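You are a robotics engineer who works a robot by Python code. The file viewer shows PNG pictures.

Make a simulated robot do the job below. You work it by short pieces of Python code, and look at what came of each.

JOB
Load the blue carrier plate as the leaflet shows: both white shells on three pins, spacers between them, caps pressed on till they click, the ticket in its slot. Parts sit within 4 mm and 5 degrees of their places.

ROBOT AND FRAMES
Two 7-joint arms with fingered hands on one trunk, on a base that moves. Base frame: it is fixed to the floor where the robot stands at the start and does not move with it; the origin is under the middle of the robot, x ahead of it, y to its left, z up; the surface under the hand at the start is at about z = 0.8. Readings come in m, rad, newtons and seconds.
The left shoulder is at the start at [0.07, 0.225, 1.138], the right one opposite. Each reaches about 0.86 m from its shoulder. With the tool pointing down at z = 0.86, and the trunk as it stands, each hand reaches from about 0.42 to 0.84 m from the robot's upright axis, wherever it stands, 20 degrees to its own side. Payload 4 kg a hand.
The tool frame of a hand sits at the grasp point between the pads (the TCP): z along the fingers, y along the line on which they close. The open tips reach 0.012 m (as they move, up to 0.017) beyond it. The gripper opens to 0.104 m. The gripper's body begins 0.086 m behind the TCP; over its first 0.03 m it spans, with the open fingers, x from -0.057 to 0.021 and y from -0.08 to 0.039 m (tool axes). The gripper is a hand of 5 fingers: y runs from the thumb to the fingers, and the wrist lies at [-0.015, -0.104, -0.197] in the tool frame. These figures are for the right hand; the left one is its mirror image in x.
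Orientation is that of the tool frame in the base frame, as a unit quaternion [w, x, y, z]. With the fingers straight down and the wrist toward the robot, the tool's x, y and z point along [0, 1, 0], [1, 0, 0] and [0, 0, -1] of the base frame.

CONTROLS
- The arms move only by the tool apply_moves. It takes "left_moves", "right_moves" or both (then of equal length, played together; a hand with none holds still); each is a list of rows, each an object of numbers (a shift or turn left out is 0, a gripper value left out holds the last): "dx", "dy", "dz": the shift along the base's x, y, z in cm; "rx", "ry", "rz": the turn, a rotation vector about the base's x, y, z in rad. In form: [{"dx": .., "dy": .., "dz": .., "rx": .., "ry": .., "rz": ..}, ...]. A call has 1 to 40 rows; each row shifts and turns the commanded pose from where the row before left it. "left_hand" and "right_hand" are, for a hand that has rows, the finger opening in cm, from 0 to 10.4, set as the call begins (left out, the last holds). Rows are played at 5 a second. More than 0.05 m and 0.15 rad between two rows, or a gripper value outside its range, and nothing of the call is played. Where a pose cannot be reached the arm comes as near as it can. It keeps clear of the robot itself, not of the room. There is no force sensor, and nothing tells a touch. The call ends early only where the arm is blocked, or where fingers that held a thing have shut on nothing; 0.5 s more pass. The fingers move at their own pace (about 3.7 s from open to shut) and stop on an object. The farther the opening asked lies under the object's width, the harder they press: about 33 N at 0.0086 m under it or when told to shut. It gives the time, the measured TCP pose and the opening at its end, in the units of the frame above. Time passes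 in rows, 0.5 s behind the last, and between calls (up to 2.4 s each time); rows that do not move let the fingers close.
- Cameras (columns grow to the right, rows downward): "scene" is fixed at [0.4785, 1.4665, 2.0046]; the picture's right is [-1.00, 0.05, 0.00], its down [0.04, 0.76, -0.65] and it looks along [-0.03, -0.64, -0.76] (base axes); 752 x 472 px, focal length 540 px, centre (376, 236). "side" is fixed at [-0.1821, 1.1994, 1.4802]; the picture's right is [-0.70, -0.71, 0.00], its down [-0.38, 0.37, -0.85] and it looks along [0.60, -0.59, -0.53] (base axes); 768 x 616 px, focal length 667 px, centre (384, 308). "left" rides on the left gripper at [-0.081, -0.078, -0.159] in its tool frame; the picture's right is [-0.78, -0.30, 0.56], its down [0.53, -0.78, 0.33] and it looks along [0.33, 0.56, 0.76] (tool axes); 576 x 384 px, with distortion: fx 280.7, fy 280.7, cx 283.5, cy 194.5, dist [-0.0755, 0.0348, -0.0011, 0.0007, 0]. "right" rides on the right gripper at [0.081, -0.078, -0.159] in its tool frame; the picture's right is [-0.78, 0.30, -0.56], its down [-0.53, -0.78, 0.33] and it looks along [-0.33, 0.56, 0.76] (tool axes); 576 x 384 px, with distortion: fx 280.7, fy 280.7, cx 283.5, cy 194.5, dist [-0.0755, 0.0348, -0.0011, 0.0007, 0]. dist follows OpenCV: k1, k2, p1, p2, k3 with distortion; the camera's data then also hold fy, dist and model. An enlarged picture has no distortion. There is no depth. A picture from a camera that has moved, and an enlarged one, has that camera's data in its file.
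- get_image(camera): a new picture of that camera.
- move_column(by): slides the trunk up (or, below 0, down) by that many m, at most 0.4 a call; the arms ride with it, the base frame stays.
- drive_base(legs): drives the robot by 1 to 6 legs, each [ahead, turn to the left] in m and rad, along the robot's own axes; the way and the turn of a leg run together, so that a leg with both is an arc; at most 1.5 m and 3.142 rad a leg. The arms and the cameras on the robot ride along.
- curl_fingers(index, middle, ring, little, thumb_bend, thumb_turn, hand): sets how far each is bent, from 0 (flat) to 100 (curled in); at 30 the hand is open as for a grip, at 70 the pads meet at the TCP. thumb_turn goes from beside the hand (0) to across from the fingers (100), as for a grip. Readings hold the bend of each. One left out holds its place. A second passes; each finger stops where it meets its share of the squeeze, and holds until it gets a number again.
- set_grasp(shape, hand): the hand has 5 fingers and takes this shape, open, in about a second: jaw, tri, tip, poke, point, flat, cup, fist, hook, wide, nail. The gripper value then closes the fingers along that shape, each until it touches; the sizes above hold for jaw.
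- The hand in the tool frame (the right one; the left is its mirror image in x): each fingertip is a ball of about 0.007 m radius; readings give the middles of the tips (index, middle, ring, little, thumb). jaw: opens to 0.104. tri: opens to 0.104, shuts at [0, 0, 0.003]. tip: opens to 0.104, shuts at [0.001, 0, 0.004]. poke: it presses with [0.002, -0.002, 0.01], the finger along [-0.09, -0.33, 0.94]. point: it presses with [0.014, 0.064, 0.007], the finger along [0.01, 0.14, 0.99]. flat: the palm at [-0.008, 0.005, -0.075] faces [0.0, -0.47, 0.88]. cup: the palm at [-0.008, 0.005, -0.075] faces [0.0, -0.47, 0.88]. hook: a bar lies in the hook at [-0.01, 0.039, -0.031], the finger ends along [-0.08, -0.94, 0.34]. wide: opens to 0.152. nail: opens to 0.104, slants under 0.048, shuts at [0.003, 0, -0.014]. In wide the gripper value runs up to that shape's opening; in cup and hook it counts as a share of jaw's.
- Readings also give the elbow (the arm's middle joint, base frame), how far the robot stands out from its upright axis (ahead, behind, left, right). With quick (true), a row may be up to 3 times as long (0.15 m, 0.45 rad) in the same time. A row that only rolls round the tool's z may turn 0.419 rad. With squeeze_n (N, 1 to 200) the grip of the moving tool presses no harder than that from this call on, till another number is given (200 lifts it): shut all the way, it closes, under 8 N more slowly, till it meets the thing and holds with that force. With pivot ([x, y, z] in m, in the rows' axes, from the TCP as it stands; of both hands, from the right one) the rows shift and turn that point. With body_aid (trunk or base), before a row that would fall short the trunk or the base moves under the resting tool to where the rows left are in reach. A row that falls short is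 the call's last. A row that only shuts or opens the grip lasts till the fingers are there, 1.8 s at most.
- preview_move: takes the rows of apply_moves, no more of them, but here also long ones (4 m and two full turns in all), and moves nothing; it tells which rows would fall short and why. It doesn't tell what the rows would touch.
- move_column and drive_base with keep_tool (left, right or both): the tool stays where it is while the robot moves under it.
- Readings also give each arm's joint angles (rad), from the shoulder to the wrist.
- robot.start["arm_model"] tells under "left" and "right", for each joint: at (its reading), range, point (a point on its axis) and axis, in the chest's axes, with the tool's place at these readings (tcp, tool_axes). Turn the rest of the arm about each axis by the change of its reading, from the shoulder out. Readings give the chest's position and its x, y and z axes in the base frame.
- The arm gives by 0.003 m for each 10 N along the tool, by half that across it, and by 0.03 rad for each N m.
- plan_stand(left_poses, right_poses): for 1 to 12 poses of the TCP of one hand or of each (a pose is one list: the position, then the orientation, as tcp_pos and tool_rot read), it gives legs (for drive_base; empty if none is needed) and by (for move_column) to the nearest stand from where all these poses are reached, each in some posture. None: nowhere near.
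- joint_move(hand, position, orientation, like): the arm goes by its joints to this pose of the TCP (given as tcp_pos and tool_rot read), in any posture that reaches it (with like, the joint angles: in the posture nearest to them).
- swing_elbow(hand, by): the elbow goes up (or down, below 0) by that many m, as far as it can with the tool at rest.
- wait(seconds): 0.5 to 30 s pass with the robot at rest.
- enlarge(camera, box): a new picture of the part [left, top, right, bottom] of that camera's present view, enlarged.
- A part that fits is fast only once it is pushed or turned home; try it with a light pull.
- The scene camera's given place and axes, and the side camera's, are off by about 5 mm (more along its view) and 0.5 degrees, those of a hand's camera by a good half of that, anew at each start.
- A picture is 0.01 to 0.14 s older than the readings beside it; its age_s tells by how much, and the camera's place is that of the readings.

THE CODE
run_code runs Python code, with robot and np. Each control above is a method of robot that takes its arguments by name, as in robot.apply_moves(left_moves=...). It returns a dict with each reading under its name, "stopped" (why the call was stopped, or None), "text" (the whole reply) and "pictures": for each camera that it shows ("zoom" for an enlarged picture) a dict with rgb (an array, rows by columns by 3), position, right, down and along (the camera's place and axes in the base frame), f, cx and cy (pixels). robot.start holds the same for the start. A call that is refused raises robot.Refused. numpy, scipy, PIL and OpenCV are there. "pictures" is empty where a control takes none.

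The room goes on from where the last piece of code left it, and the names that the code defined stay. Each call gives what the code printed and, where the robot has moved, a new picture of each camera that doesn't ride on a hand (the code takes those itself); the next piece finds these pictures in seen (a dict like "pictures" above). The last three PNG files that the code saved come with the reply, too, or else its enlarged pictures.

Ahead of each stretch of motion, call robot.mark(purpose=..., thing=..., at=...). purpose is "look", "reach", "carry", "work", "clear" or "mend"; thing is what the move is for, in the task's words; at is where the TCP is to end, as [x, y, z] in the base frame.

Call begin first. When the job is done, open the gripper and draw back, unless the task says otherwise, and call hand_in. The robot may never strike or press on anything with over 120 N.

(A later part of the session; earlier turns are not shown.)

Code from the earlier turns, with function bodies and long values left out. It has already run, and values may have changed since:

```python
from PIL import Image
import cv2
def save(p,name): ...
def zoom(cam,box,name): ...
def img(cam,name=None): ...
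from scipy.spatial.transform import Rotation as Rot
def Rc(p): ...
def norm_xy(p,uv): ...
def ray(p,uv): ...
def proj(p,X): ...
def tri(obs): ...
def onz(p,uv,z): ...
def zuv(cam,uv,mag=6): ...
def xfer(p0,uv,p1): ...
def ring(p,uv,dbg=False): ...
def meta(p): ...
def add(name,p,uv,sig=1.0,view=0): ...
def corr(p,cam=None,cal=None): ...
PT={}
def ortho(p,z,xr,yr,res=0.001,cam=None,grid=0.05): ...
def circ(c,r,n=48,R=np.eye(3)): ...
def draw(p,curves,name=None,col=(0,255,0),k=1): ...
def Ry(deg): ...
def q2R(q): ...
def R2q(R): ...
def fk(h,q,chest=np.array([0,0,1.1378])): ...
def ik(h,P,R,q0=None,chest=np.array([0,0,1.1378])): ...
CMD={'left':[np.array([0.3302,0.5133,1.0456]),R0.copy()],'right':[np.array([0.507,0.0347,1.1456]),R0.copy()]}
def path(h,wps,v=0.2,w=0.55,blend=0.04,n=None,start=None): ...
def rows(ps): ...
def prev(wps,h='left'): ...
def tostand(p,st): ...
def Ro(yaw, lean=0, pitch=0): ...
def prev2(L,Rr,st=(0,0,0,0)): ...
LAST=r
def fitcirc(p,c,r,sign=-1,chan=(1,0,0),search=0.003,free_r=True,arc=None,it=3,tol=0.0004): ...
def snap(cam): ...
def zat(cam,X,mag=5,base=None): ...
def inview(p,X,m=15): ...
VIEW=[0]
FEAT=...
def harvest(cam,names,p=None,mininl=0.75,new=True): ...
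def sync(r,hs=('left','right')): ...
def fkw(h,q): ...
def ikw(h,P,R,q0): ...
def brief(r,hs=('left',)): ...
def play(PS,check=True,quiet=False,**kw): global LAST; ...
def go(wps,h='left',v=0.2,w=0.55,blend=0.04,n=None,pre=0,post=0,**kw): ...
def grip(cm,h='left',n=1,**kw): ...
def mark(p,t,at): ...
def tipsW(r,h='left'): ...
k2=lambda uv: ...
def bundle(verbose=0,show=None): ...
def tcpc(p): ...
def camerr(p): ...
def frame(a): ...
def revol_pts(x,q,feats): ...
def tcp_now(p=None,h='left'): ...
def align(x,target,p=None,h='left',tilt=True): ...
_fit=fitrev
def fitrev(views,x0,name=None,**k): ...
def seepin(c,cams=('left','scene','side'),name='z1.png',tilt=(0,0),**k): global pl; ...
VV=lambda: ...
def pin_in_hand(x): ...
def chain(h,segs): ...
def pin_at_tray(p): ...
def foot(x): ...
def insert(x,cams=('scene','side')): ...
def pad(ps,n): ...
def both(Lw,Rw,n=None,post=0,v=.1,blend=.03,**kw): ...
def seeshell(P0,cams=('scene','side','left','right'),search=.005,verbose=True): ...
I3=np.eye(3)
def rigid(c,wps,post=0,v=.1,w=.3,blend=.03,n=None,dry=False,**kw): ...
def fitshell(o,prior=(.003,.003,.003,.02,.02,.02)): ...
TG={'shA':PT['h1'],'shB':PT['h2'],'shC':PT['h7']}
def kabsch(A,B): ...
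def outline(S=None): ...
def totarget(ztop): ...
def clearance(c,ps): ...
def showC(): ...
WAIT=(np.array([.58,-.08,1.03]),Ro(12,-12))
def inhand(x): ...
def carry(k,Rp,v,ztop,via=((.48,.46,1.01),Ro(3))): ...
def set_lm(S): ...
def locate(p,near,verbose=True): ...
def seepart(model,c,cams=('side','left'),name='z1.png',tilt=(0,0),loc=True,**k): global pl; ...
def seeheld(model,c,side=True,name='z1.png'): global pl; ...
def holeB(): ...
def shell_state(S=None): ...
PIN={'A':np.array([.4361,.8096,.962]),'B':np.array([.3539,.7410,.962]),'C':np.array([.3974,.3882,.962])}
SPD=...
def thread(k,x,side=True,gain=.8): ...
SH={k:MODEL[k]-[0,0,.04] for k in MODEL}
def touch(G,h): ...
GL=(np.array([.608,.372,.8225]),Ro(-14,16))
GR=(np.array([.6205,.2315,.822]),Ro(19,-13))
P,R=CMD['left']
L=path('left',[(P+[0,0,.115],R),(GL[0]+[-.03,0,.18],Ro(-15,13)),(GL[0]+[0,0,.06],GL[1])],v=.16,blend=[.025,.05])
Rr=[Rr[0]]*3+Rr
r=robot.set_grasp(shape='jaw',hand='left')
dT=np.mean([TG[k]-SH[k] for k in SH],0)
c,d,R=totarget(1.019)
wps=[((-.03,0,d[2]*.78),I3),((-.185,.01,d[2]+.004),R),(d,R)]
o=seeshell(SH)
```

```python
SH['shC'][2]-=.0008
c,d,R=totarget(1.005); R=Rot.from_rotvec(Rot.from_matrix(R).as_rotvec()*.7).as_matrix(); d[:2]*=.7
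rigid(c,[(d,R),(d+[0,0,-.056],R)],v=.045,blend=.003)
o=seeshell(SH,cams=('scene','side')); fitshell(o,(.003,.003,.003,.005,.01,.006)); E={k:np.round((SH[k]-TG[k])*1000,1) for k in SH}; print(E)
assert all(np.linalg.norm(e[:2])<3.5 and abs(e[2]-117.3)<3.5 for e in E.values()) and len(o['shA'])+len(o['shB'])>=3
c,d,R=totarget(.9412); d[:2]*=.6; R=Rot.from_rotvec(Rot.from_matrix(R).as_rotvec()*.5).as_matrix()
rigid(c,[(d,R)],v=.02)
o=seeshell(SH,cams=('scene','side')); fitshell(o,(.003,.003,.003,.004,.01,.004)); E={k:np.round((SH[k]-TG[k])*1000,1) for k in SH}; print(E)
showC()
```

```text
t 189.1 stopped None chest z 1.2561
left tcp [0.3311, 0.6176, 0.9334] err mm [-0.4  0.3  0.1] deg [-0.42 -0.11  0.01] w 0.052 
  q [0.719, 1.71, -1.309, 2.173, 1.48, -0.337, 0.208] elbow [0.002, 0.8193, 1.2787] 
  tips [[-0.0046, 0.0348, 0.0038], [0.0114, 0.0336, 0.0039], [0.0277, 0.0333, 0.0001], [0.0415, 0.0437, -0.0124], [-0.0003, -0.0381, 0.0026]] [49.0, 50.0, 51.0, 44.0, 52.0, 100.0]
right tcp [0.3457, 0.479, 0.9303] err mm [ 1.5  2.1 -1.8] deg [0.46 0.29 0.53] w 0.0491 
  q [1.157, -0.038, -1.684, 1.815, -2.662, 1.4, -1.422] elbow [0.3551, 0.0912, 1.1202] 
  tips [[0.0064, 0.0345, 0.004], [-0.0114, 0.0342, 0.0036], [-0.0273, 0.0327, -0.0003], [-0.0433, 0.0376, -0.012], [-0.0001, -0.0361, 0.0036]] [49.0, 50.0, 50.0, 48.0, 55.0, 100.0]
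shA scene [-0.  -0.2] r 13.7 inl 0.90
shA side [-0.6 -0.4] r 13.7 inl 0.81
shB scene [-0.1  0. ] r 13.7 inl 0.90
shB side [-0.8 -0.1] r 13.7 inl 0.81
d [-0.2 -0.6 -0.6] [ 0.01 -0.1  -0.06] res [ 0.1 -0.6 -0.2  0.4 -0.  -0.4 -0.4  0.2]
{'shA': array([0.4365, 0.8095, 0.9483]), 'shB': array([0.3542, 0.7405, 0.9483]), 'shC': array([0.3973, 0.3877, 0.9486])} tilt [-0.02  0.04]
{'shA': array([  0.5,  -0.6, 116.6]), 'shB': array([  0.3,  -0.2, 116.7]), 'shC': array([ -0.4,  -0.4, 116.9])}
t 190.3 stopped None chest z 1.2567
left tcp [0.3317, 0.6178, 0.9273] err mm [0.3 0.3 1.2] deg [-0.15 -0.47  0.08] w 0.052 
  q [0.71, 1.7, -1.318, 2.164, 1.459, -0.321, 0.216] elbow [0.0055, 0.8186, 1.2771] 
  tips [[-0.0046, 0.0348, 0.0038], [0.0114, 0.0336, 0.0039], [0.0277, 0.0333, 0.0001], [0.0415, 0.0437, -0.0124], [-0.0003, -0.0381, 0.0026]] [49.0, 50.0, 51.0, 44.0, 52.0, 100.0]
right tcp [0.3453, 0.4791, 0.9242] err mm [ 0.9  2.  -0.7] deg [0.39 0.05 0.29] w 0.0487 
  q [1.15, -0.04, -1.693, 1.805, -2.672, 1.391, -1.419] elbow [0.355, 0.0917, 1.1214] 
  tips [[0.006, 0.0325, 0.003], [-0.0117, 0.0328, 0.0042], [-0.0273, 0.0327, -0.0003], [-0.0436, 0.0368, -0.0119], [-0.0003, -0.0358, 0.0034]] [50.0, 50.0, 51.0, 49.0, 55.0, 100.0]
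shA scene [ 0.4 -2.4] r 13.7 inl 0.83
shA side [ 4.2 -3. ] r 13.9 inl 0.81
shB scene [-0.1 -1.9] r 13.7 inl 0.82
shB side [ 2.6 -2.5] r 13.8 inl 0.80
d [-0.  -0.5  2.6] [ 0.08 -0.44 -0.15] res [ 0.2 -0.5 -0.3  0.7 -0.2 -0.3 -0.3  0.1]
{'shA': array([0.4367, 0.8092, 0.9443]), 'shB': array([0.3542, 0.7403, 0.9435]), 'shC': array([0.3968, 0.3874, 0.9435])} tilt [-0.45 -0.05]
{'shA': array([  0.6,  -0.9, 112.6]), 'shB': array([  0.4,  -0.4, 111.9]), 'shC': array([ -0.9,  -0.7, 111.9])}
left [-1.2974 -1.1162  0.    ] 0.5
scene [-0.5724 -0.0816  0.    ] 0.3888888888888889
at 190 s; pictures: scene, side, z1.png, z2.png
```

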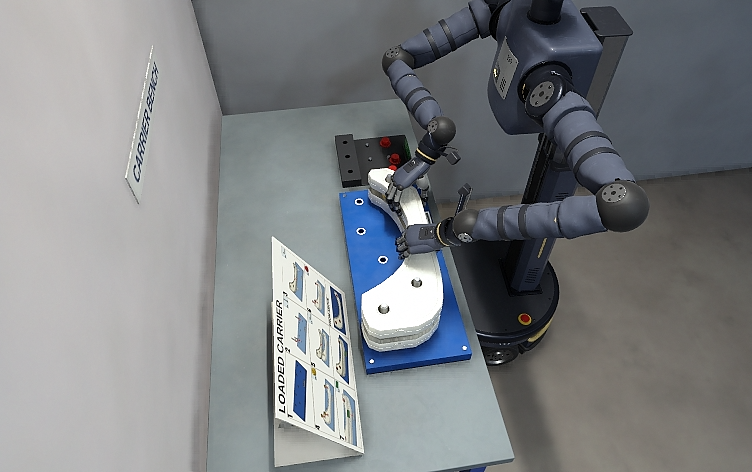

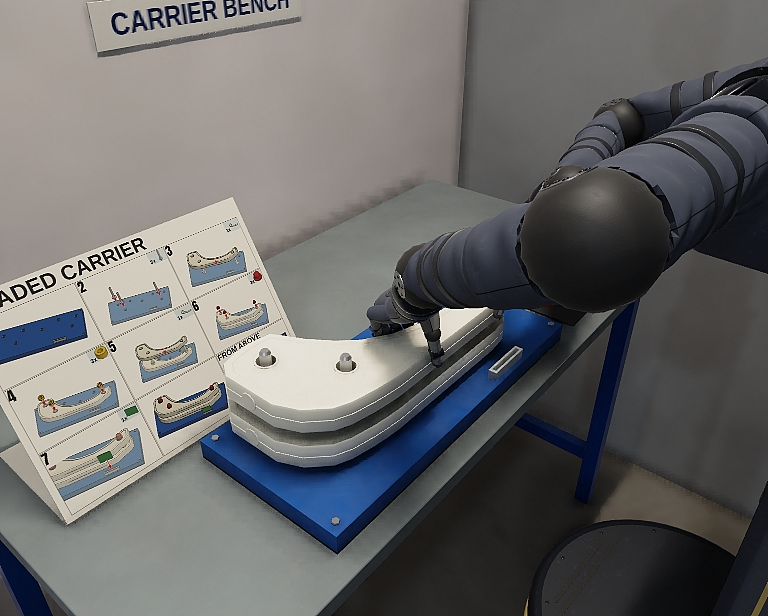

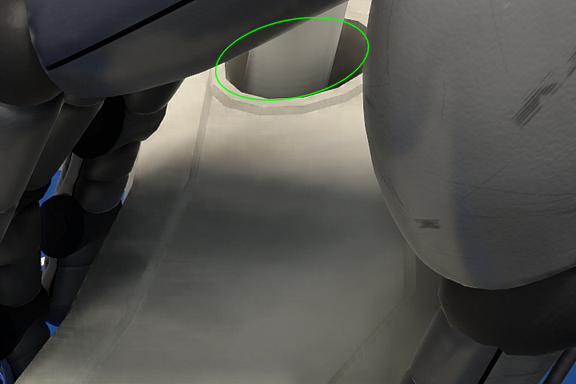

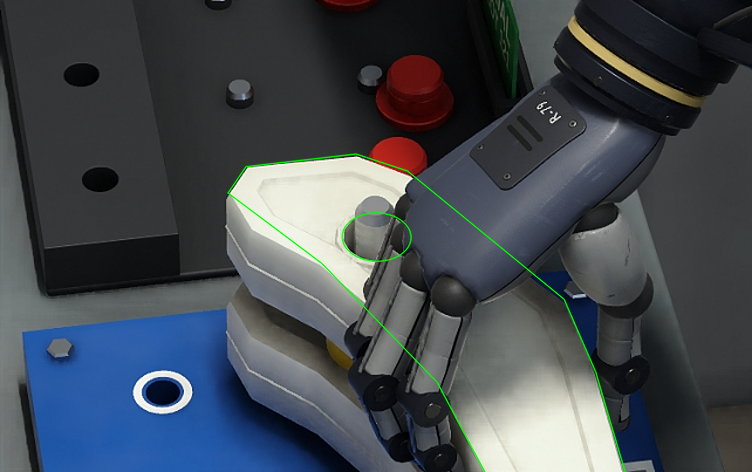

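```python
mark('clear','white shell',CMD['left'][0]+[0,0,.08])
grip(10,'left'); grip(9.5,'right')
o=seeshell(SH,cams=('scene','side')); fitshell(o,(.003,.003,.003,.004,.01,.01)); E={k:np.round((SH[k]-TG[k])*1000,1) for k in SH}; print(E)
showC()
bundle(0,['c1','c2','c3','tk1','tk2','peg1','peg2','h1','h2','h7','slA','slB','slC','slD'])
```

```text
t 192.0 stopped None chest z 1.2566
left tcp [0.3317, 0.6171, 0.927] err mm [ 0.3 -0.4  0.9] deg [-0.22 -0.38  0.07] w 0.0963 
  q [0.709, 1.7, -1.318, 2.162, 1.463, -0.319, 0.211] elbow [0.0055, 0.8186, 1.2771] 
  tips [[-0.005, 0.0575, 0.0029], [0.0105, 0.0573, 0.0041], [0.0282, 0.0572, 0.0007], [0.0425, 0.0537, -0.0175], [0.0, -0.0581, 0.002]] [32.0, 32.0, 32.0, 34.0, 33.0, 97.0]
t 193.5 stopped None chest z 1.2562
right tcp [0.3454, 0.4796, 0.9239] err mm [ 1.   2.5 -1. ] deg [0.43 0.28 0.47] w 0.0955 
  q [1.147, -0.04, -1.696, 1.805, -2.676, 1.388, -1.415] elbow [0.3546, 0.0906, 1.1169] 
  tips [[0.0061, 0.055, 0.0046], [-0.0101, 0.0542, 0.0041], [-0.0284, 0.0549, -0.0002], [-0.0424, 0.0522, -0.0175], [-0.0001, -0.0555, 0.003]] [33.0, 34.0, 34.0, 35.0, 34.0, 98.0]
shA scene [0.3 0.5] r 13.7 inl 0.82
shA side [-0.4  0.4] r 13.7 inl 0.81
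shB scene [0.2 0.2] r 13.7 inl 0.82
shB side [0.2 0. ] r 13.7 inl 0.79
d [ 0.1  0.  -0.2] [-0.04  0.32 -0.04] res [ 0.2 -0.6 -0.3  0.2 -0.1 -0.2 -0.2  0.3]
{'shA': array([0.437 , 0.8093, 0.9437]), 'shB': array([0.3544, 0.7404, 0.9435]), 'shC': array([0.3968, 0.3875, 0.9435])} tilt [-0.13 -0.01]
{'shA': array([  0.9,  -0.9, 112. ]), 'shB': array([  0.6,  -0.3, 111.8]), 'shC': array([ -1. ,  -0.6, 111.8])}
left [-0.2859  0.0801  0.    ] 0.4111111111111111
scene [-0.5174 -0.0589  0.    ] 0.4222222222222222
scene [-4.1  4.5 -1.6] [-0.42 -0.27 -0.04] sd [2.5 2.4 2. ]
side [-0.2  1.3  4.3] [-0.26  0.1   0.08] sd [1.2 1.7 1.2]
left [-0.  -1.5 -2.5] [0.13 0.02 0.06] sd [0.4 0.4 0.7]
right [0.6 2.5 0.7] [-0.    0.33  0.44] sd [0.6 0.6 0.9]
tips res [ 0.1  0.5 -0.5 -0.3 -0.2  1.1 -0.   0.7  0.9  0.4]
c1 [0.3738 0.2147 0.8244] [0.8 1.  0.9]
c2 [0.3619 0.1593 0.8244] [0.5 0.4 0.9]
c3 [0.3888 0.0748 0.8244] [0.5 0.5 0.9]
h1 [0.4362 0.8097 0.8321] [0.7 0.5 0.8]
h2 [0.3538 0.7404 0.832 ] [0.6 0.5 0.8]
h7 [0.3974 0.3877 0.832 ] [0.5 0.4 0.8]
peg1 [0.4356 0.2208 0.8116] [0.5 0.4 0.9]
peg2 [0.3812 0.1443 0.8116] [0.5 0.4 1.1]
slA [0.289  0.5075 0.8471] [0.6 0.6 0.9]
slB [0.2751 0.506  0.8471] [0.6 0.6 0.9]
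slC [0.2835 0.4251 0.8471] [0.6 0.6 0.9]
slD [0.2973 0.4263 0.8471] [0.6 0.6 0.9]
tk1 [0.3175 0.1726 0.8594] [0.5 0.4 0.9]
tk2 [0.3249 0.1029 0.8587] [0.5 0.5 1.1]
res bA scene 0 [4.2035 1.4851]
res c2 right 0 [-0.7234  2.4521]
at 193 s; pictures: scene, side, z1.png, z2.png
```

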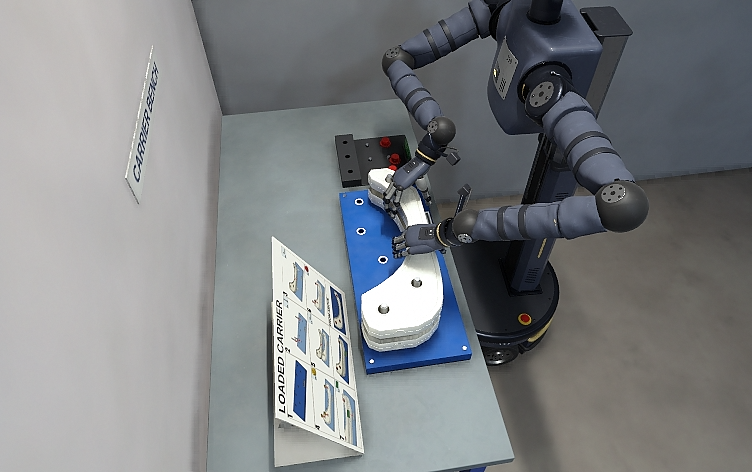

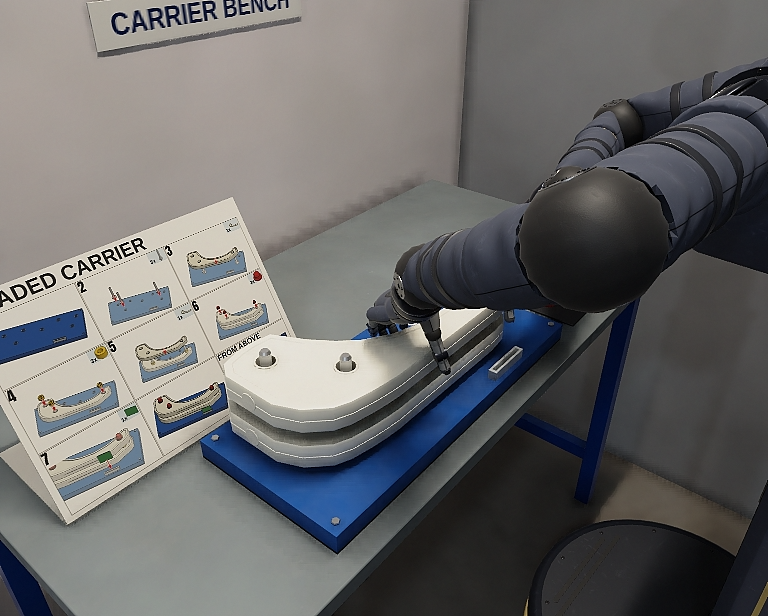

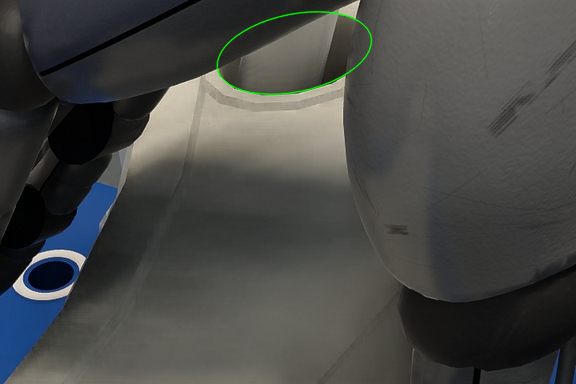

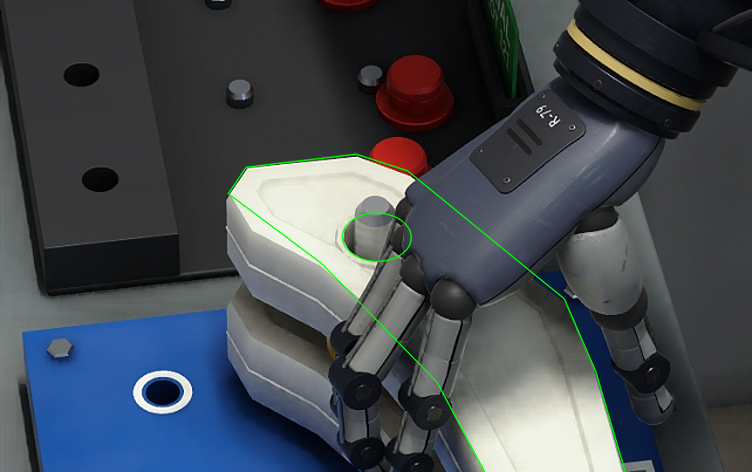

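```python
TG={'shA':PT['h1'],'shB':PT['h2'],'shC':PT['h7']}
PLf,RLf=CMD['left']; PRf,RRf=CMD['right']
cp=PT['c1']; g=np.r_[cp[:2],.8195]; Rg=Ro(-3); mark('reach','cap',g)
L=path('left',[(PLf+[0,0,.08],RLf),((.46,.45,1.015),Ro(-8,5)),(g+[0,.03,.19],Rg),(g+[0,0,.06],Rg)],v=.16,blend=[.025,.1,.05])
Rr=path('right',[(PRf+[0,0,.09],RRf),WAIT],v=.2,blend=.03)
L=[L[0]]*4+L; N=max(len(L),len(Rr)); print(len(L),len(Rr)); play({'left':pad(L,N),'right':pad(Rr,N)})
r=robot.set_grasp(shape='tri',hand='left')
o=seeshell(SH,cams=('scene','side')); fitshell(o); E={k:np.round((SH[k]-TG[k])*1000,1) for k in SH}; print(E)
SH2={k:v.copy() for k,v in SH.items()}; set_lm(SH2)
pl=snap('left'); camerr(pl); save(pl,'l.png')
CAP=[('c',-.0018,.013,'far'),('c',-.0002,.0115,'near'),('s',-.014,-.003,.013),('c',-.0197,.018,'near'),('c',-.017,.018,(85,125)),('c',-.017,.018,(235,275))]
x=fitrev([(zat('left',cp-[0,0,.01],3.5,pl),CAP),(zat('side',cp-[0,0,.01],7),CAP)],[*cp[:2],.8253,0,0],name='z1.png')
```

```text
26 20
t 199.0 stopped None chest z 1.2568
left tcp [0.3743, 0.2151, 0.8793] err mm [ 0.5  0.4 -0.2] deg [ 0.07 -0.25 -0.24] w 0.0963 
  q [0.915, 0.185, -1.6, 1.957, 0.262, -1.691, 1.564] elbow [0.2922, 0.5444, 1.0588] 
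  tips [[-0.005, 0.0575, 0.0029], [0.0105, 0.0573, 0.0041], [0.0284, 0.0573, 0.0006], [0.0425, 0.0537, -0.0175], [0.0, -0.0581, 0.002]] [32.0, 32.0, 32.0, 33.0, 33.0, 97.0]
right tcp [0.5792, -0.0787, 1.027] err mm [-0.8  1.3 -3. ] deg [0.56 0.1  0.08] w 0.0944 
  q [1.353, 1.246, -1.415, 1.597, -1.566, 0.845, -2.911] elbow [0.1954, -0.2585, 1.2352] 
  tips [[0.0061, 0.055, 0.0046], [-0.0101, 0.0542, 0.0041], [-0.0284, 0.0549, -0.0002], [-0.0424, 0.0522, -0.0175], [-0.0001, -0.0555, 0.003]] [33.0, 34.0, 34.0, 35.0, 35.0, 98.0]
shA scene [ 0.1 -0.5] r 13.7 inl 0.81
shA side [ 0.5 -0.8] r 13.8 inl 0.80
shB scene [-0.1 -0.5] r 13.7 inl 0.82
shB side [ 0.3 -0.8] r 13.8 inl 0.81
shC scene [-1.  -0.9] r 13.7 inl 0.81
d [-0.3 -0.4  0.4] [-0.01  0.08 -0.13] res [ 0.  -0.7 -0.1  0.4  0.1 -0.3 -0.6  0.3 -0.   0. ]
{'shA': array([0.437 , 0.8087, 0.944 ]), 'shB': array([0.3543, 0.7401, 0.9439]), 'shC': array([0.3958, 0.387 , 0.9439])} tilt [-0.05 -0.  ]
{'shA': array([  0.8,  -1. , 111.9]), 'shB': array([  0.5,  -0.3, 111.9]), 'shC': array([ -1.6,  -0.6, 111.9])}
cam tcp [0.3727 0.2144 0.8784] err mm [-1.2 -0.3 -1.1] deg [ 0.01 -0.16 -0.07]
fit [0.3729 0.214  0.8247] tilt deg [-2.44 -1.99] inl 116 / 214
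at 200 s; pictures: scene, side, l.png, z1.png
```

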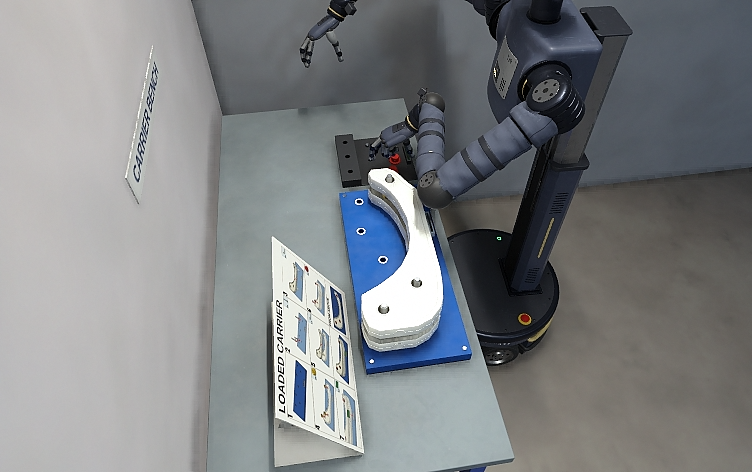

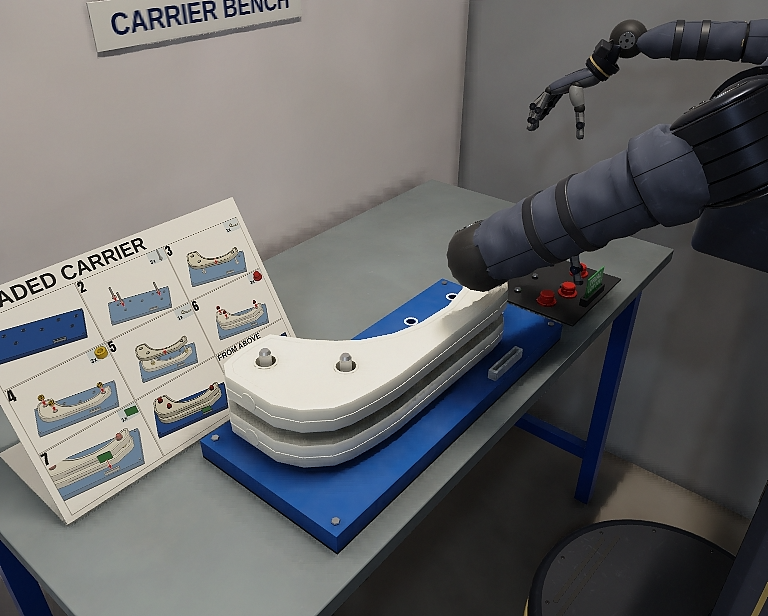

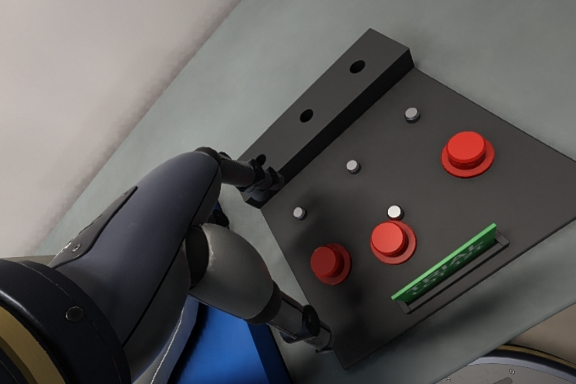

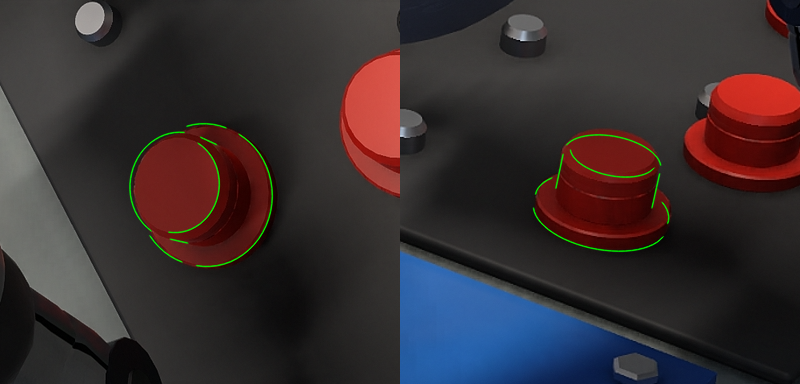

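```python
VIEW[0]+=1; vc=VIEW[0]
for n in('peg1','peg2'):
    z=zat('left',PT[n],4,pl); c_,r_,inl,uv=fitcirc(z,PT[n],**FEAT[n]); print(n,(c_-PT[n])*1000,r_,inl); add(n,z,uv,.8,vc)
for n in('c1','c2','c3'):
    z=zat('left',PT[n],3,pl); c_,r_,inl,uv=fitcirc(z,np.r_[PT[n][:2],.8253],.0115,-1,(0,1,0),search=.002,tol=.0002,free_r=False); print(n,(c_-PT[n])*1000,r_,inl)
    xl=fitrev([(z,CAP)],np.r_[c_,0,0],searches=(.0012,.0008,.0006)); add(n,z,proj(corr(z),xl[:3]),.8,vc)
    z=zat('side',PT[n]-[0,0,.01],7); xs=fitrev([(z,CAP)],np.r_[PT[n][:2],.8253,0,0],searches=(.0012,.0008,.0006),prior=(.0003,.0003,.00005,.0003,.0003),name='z%s.png'%n if n=='c1' else None)
ztk2=zuv('left',(450,268),3); draw(ztk2,[PT['tk1'],PT['tk2']],'z2.png',k=2,col=(255,0,255))
ztk3=zat('side',[.32,.14,.83],8); draw(ztk3,[PT['tk1'],PT['tk2']],'z3.png',col=(255,0,255));
```

```text
peg1 [-1.0915 -0.3999  0.    ] 0.005033303098556897 1.0
peg2 [-1.0342 -0.3309  0.    ] 0.005032484554532985 1.0
c1 [-1.417  -1.226   0.9356] 0.0115 0.8
fit [0.3746 0.2156 0.8192] tilt deg [-1.79 -1.87] inl 96 / 107
fit [0.3732 0.2149 0.8253] tilt deg [0. 0.] inl 58 / 107
c2 [-1.1859 -0.4874  0.9342] 0.0115 1.0
fit [0.3622 0.1593 0.8196] tilt deg [0.95 0.22] inl 92 / 107
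fit [0.3621 0.1589 0.8253] tilt deg [-0.  0.] inl 67 / 107
c3 [-1.4344 -0.3172  0.9187] 0.0115 0.7444444444444445
fit [0.3893 0.0734 0.8208] tilt deg [-0.89 -0.71] inl 85 / 107
fit [0.3886 0.0748 0.8253] tilt deg [0. 0.] inl 38 / 107
at 200 s; pictures: zc1.png, z2.png, z3.png
```

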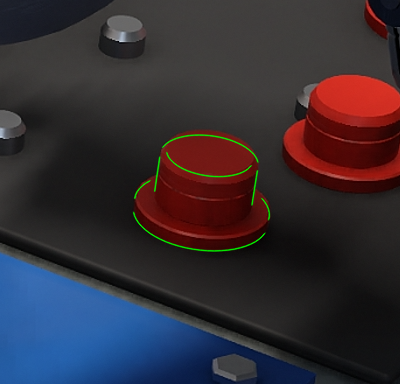

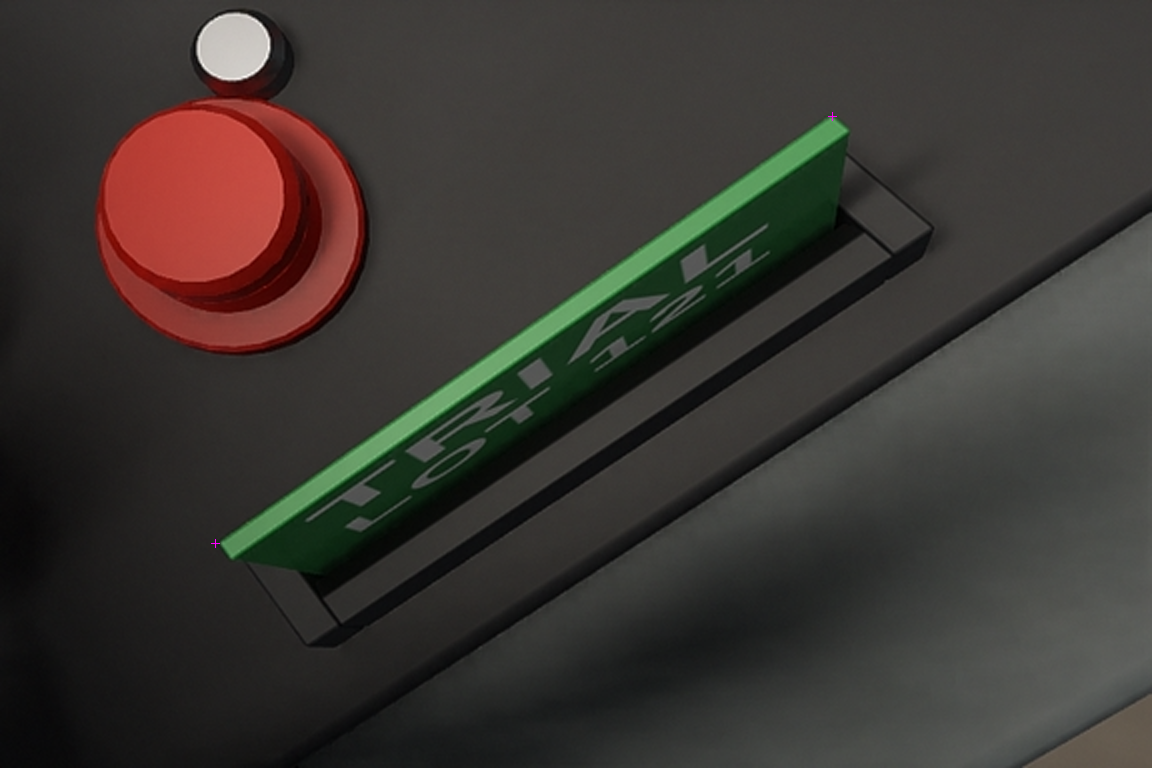

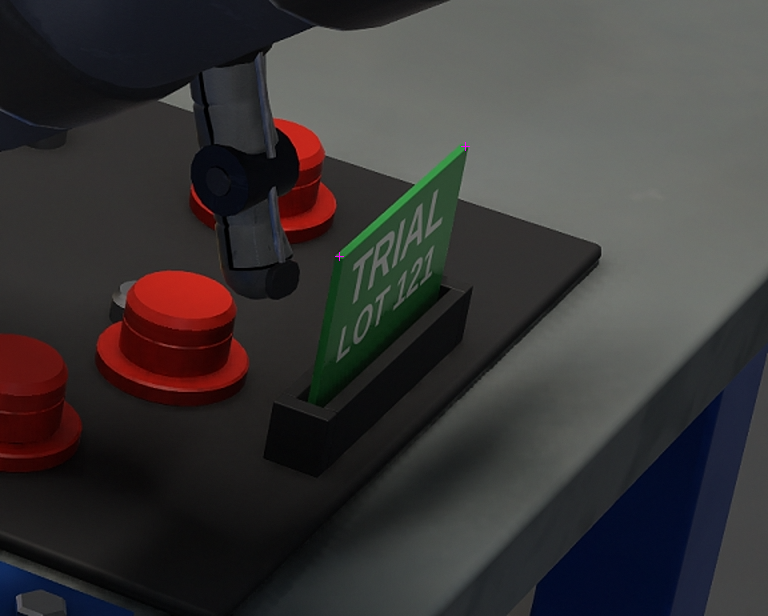

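```python
add('tk1',ztk2,k2((226,551)),.8,vc); add('tk2',ztk2,k2((841,122.5)),.8,vc)
z=zat('left',PT['c2'],3,pl)
print(fitcirc(z,[.3607,.1588,.8250],.0115,-1,(0,1,0),search=.0008,tol=.0001)[:3])
print(fitcirc(z,[.3607,.1588,.8085],.018,-1,(1,-1,0),search=.001,tol=.0001)[:3])
CAP=[('c',0,.0112,'all'),('s',-.014,-.003,.0128),('c',-.0196,.0178,'near'),('c',-.0168,.0178,(85,125)),('c',-.0168,.0178,(235,275))]
CAPM={'left':[('c',0,.0112,'near'),('c',-.0018,.0128,'far')]+CAP[1:],'side':CAP,'scene':CAP}
fitrev([(z,CAPM['left'])],[.3607,.1588,.825,0,0],searches=(.0012,.0008,.0006),name='z2.png')
fitrev([(zat('side',PT['c2']-[0,0,.01],7),CAP),(zat('scene',PT['c2']-[0,0,.01],7),CAP)],[.3619,.1593,.825,0,0],searches=(.0012,.0008,.0006),name='z3.png')
go([(g+[-.0008,-.0003,0],Rg)],v=.07,left_hand=4.4,pre=3)
grip(1.5,squeeze_n=14)
x,v=seeheld(CAPM,[*cp[:2],.825],side='side')
```

```text
(array([0.3608, 0.1589, 0.825 ]), np.float64(0.011467120317643425), np.float64(0.9777777777777777))
(array([0.3608, 0.1589, 0.8085]), np.float64(0.01801173046836031), np.float64(0.7777777777777778))
fit [0.361  0.1589 0.8228] tilt deg [0.04 0.01] inl 93 / 107
fit [0.3618 0.1592 0.8254] tilt deg [-0.81  0.93] inl 152 / 226
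t 203.2 stopped None chest z 1.2565
left tcp [0.3733, 0.2136, 0.8195] err mm [ 0.3 -0.8  0. ] deg [-0.   -0.16 -0.16] w 0.0428 
  q [0.845, 0.185, -1.677, 1.836, 0.171, -1.566, 1.6] elbow [0.2787, 0.5413, 1.039] 
  tips [[-0.0086, 0.029, 0.0044], [0.0091, 0.0292, 0.0031], [0.0251, -0.0067, -0.0563], [0.037, -0.0093, -0.0623], [0.0007, -0.0309, 0.0039]] [53.0, 53.0, 95.0, 96.0, 55.0, 100.0]
t 204.3 stopped None chest z 1.2566
left tcp [0.3735, 0.2135, 0.82] err mm [ 0.5 -0.9  0.5] deg [-0.   -0.16 -0.16] w 0.0237 
  q [0.845, 0.185, -1.677, 1.836, 0.169, -1.566, 1.6] elbow [0.2787, 0.5413, 1.039] 
  tips [[-0.0084, 0.0176, 0.0041], [0.0082, 0.0205, 0.0036], [0.0249, -0.0075, -0.0601], [0.0354, -0.0076, -0.0667], [0.0005, -0.0181, 0.0017]] [62.0, 60.0, 98.0, 99.0, 61.0, 100.0]
fit [0.3735 0.2154 0.8227] tilt deg [-2.45 -2.4 ] inl 70 / 107
top in tool [ 1.8  2.4 -2.2] axis [-2.5 -1.9]
fit [0.3726 0.2151 0.825 ] tilt deg [-0.71 10.85] inl 48 / 113
tri [0.3727 0.2146 0.8245] [0.1478 0.1478]
at 204 s; pictures: scene, side, z2.png, z3.png, z1.png
```

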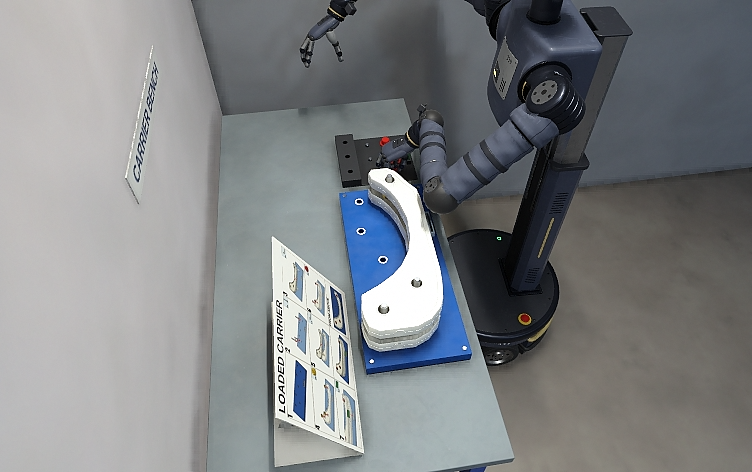

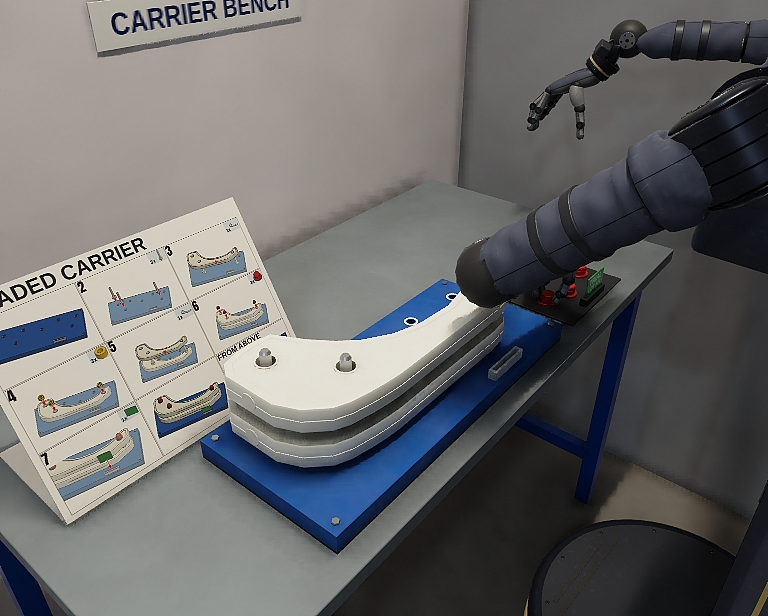

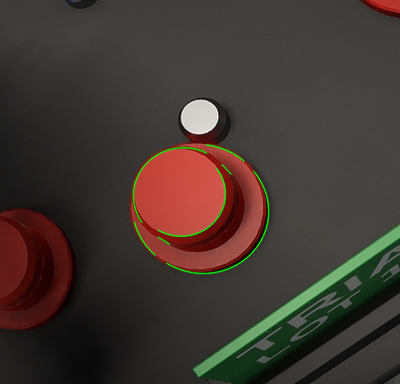

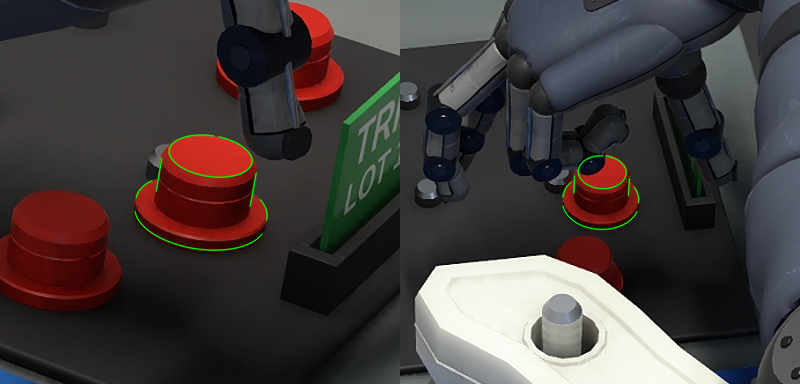

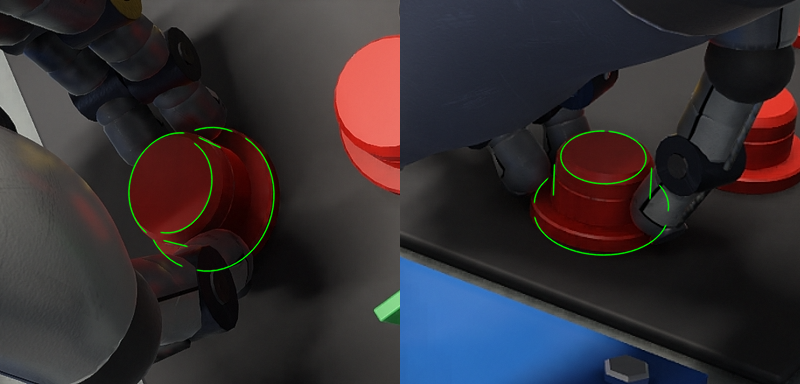

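```python
CAP=[('c',0,.0115,'all'),('s',-.014,-.003,.013),('c',-.0196,.018,'near'),('c',-.0172,.018,(85,125)),('c',-.0172,.018,(235,275))]
CAPM={'left':[('c',0,.0115,'near'),('c',-.0018,.013,'far')]+CAP[1:],'side':CAP,'scene':CAP}
PTOP=[('c',0,.0049,'all'),('s',-.016,-.006,.0079),('c',-.004,.0079,'near')]
for k in 'ABC':
    cams=('scene','side') if k!='C' else ('scene',)
    xx=fitrev([(zat(cam,PIN[k]-[0,0,.01],7),PTOP) for cam in cams],np.r_[PIN[k][:2],.9625,0,0],searches=(.0015,.001,.0007),prior=(.003,.003,.003 if k!='C' else .00002,.0001,.0001),name='z3.png' if k=='A' else None); PIN[k]=xx[:3]
mark('carry','cap',[*PIN['A'][:2],.96])
carry('A',Ro(10),np.array([.0008,.001,-.0048]),.987)
c0=np.r_[PIN['A'][:2],.987]
x,v=seeheld(CAPM,c0); print((x[:3]-c0)*1000,np.degrees(x[3:]))
```

```text
fit [0.4364 0.8092 0.9616] tilt deg [0. 0.] inl 106 / 198
fit [0.3541 0.7405 0.9615] tilt deg [0. 0.] inl 100 / 198
fit [0.3974 0.3885 0.9625] tilt deg [-0.  0.] inl 50 / 99
t 209.6 stopped None chest z 1.2569
left tcp [0.4338, 0.8084, 0.9806] err mm [-1.7  0.2 -1.6] deg [ 0.34 -0.13 -0.34] w 0.0209 
  q [0.866, 1.606, -1.127, 1.766, 1.267, -0.702, 0.442] elbow [0.0299, 0.8196, 1.2623] 
  tips [[-0.0085, 0.0159, 0.0034], [0.0101, 0.0186, 0.0033], [0.0252, -0.0044, -0.0651], [0.0364, -0.0056, -0.0699], [0.0001, -0.0167, 0.0017]] [63.0, 61.0, 100.0, 100.0, 62.0, 100.0]
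fit [0.4333 0.8064 0.9883] tilt deg [ 0.17 -6.83] inl 77 / 107
top in tool [-2.  -0.5 -6.9] axis [-6.4 -0.9]
 lm shB [1.  0.8 0. ] 1.0
 lm h3 [1.  0.4 0. ] 1.0
fit [0.4196 0.8198 0.9999] tilt deg [3.53 1.29] inl 84 / 113
tri [0.4359 0.8089 0.9862] [0.7284 0.7284]
[-0.4386 -0.2906 -0.8473] [ 1.2925 -4.1247]
at 210 s; pictures: scene, side, z3.png, z1.png
```

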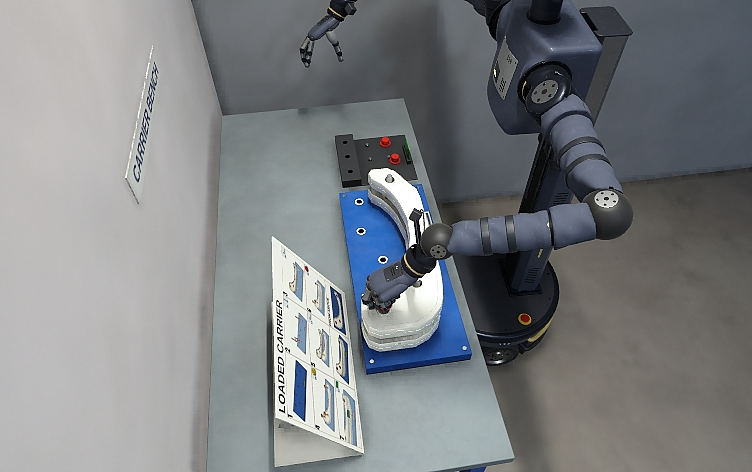

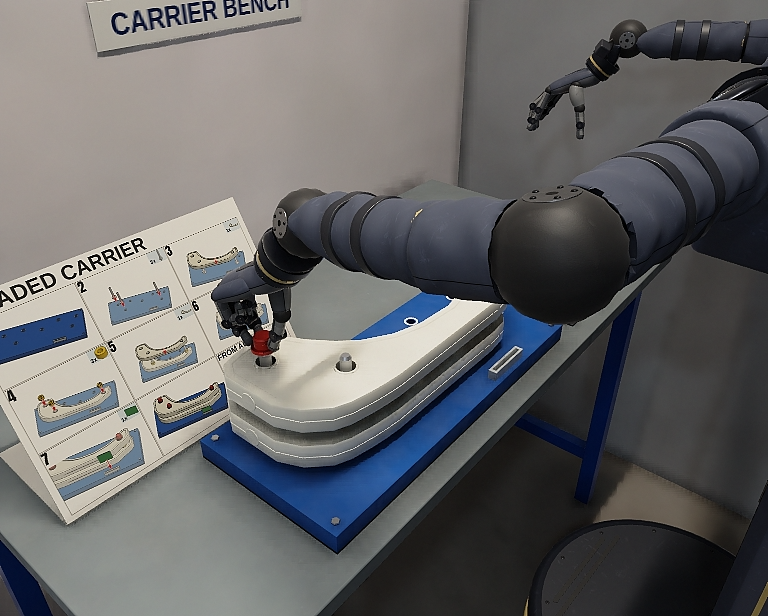

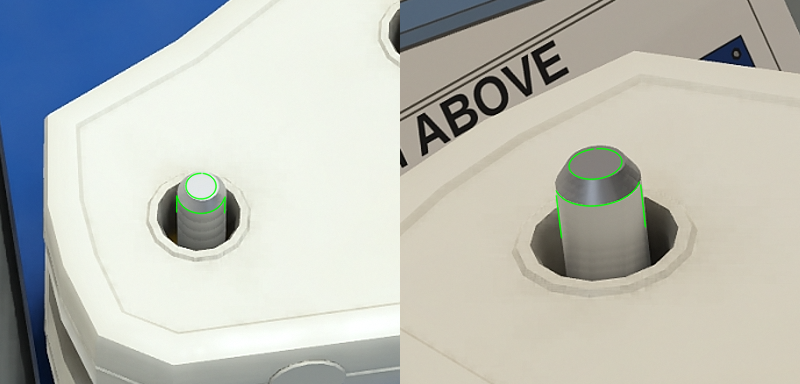

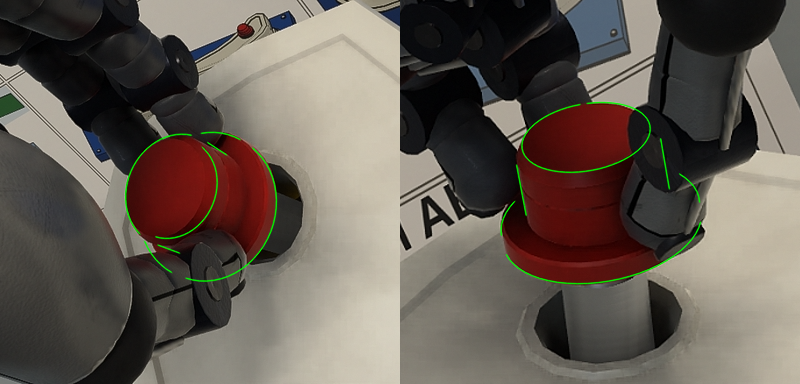

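```python
def red(p):
    q=dict(p); a=p['rgb'].astype(float); r=np.clip((a[...,0]-np.maximum(a[...,1],a[...,2]))/(a[...,0]+12),0,1); r=np.clip((r-.1)/.45,0,1)
    q['rgb']=np.stack([(r*8)**2,a[...,0]*(r>.9)*0,0*r],-1); return q
CSIL={'left':[('c',-.0018,.013,(105,255)),('c',-.0196,.018,(-84,84)),('c',-.0172,.018,(90,120)),('c',-.0172,.018,(240,270))],
      'side':[('c',0,.0115,(120,240)),('s',-.010,-.003,.013),('c',-.0196,.018,(-84,84)),('c',-.0172,.018,(90,120)),('c',-.0172,.018,(240,270))]}
CSIL['scene']=CSIL['left']+[('s',-.008,-.003,.013)]
CIN={'left':[('c',0,.0115,(-110,110))],'side':[('c',0,.0115,(-100,100)),('c',-.0166,.013,(-70,70))],'scene':[('c',0,.0115,(-110,110))]}
def seecap(c,other='side',name='z1.png',tilt=(0,0)):
    global pl
    pl=snap('left'); c=np.array(c,float); out=[]; ims=[]
    for cam in ('left',other):
        z=zat(cam,c-[0,0,.01],4 if cam=='left' else 7,pl if cam=='left' else None)
        if cam=='left': z['position']=z['position']+locate(pl,c)
        # keep the range as expected, so that only the bearing and the tilt are fitted
        x0=np.r_[c,tilt]; x=_fit([(red(z),CSIL[cam])],x0,prior=(.002,.002,.002,.002,.002),searches=(.004,.003,.002))
        x=_fit([(red(z),CSIL[cam]),(z,CIN[cam])],x,prior=(.001,.001,.001,.05,.05),searches=(.0012,.0008,.0006)); out.append((corr(z),x))
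        Ps=revol_pts(x,corr(z),CSIL[cam]+CIN[cam])[0]; zz=dict(z); zz['rgb']=(255*(z['rgb']/255.)**.7).astype(np.uint8); im=draw(zz,Ps); uv=proj(corr(z),np.vstack(Ps)); cc=(uv.min(0)+uv.max(0))/2
        l=int(np.clip(cc[0]-200,0,im.shape[1]-400)); t=int(np.clip(cc[1]-192,0,im.shape[0]-384)); ims.append(im[t:t+384,l:l+400])
    Image.fromarray(cv2.resize(np.hstack(ims),None,fx=1.5,fy=1.5,interpolation=cv2.INTER_CUBIC)).save(name)
    ends=[tri([(q,proj(q,x[:3]+hh*frame([x[3],x[4],1])[:,2])) for q,x in out]) for hh in (0,-.02)]
    a=ends[0][0]-ends[1][0]; x=np.r_[ends[0][0],a[:2]/.02]
    print('top',ends[0][0],'bottom',ends[1][0],'res',np.round([e[1][0]*1000 for e in ends],2),'tilt',np.round(np.degrees(x[3:]),1),'top above tcp',round((x[2]-tcp_now(pl)[2])*1000,1)); return x
x=seecap(c0-[0,0,.001])
```

```text
lm shB [1.  0.8 0. ] 1.0
 lm h3 [1.  0.4 0. ] 1.0
fit [0.4348 0.809  0.9872] tilt deg [ 0.01 -0.01] inl 55 / 67
fit [0.435  0.8089 0.9881] tilt deg [4.28 2.13] inl 75 / 104
fit [0.4283 0.8141 0.9926] tilt deg [0.   0.03] inl 49 / 74
fit [0.4284 0.8145 0.9931] tilt deg [2.95 1.44] inl 74 / 132
top [0.4357 0.8097 0.9871] bottom [0.4344 0.8092 0.9669] res [0.24 0.42] tilt [3.7 1.5] top above tcp 6.1
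at 210 s; pictures: z1.png
```

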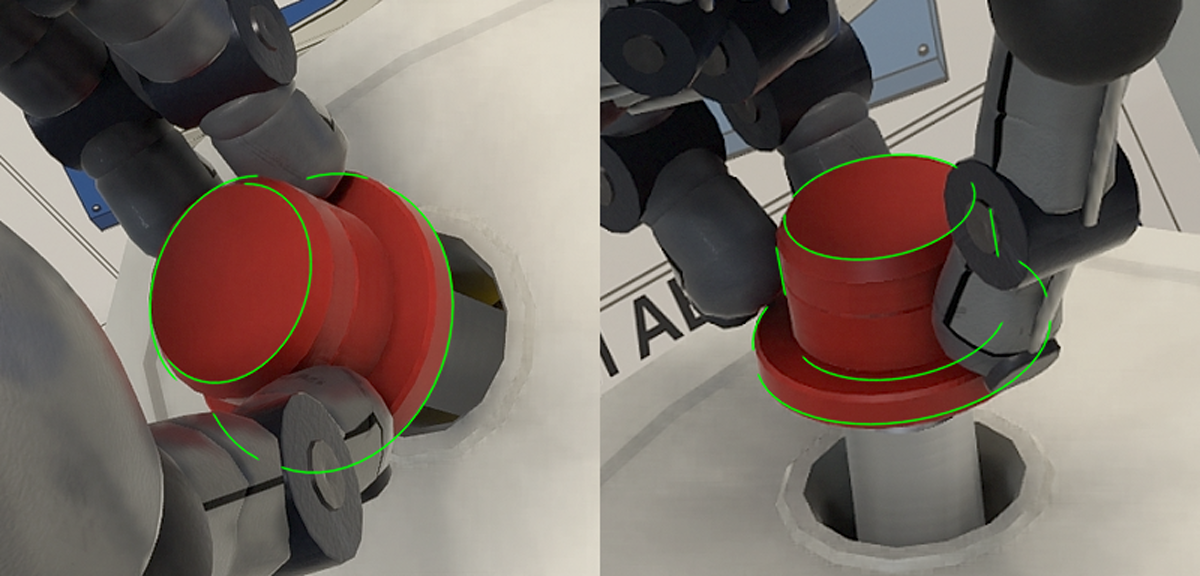

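```python
CIN['side']=CIN['side'][:1]
_fit0=_fit
import io,contextlib
def _fit(*a,**k):
    with contextlib.redirect_stdout(io.StringIO()): return _fit0(*a,**k)
k='A'; t=PIN[k][:2]; x[3:]=np.radians([3.3,1.1])
P,R=align(x,[*t,.984],pl)
go([(P,R)],n=3,quiet=True)
go([(P-[0,0,.0095],R)],v=.015)
x=seecap([*t,.9745])
```

```text
t 212.1 stopped None chest z 1.2569
left tcp [0.4344, 0.808, 0.9688] err mm [-2.2  0.2 -0.7] deg [-0.21 -0.29 -0.27] w 0.0213 
  q [0.831, 1.618, -1.166, 1.789, 1.161, -0.581, 0.541] elbow [0.028, 0.8197, 1.2601] 
  tips [[-0.0085, 0.0159, 0.0034], [0.01, 0.018, 0.0035], [0.0252, -0.0044, -0.0651], [0.0364, -0.0056, -0.0699], [-0.001, -0.018, 0.0019]] [64.0, 61.0, 100.0, 100.0, 62.0, 100.0]
 lm shB [ 0.3 -0.8  0. ] 0.72
 lm h3 [-0.  -1.5  0. ] 1.0
top [0.4365 0.8084 0.9744] bottom [0.4366 0.8083 0.9538] res [0.12 0.21] tilt [-0.4  0.2] top above tcp 5.6
at 212 s; pictures: scene, side, z1.png
```

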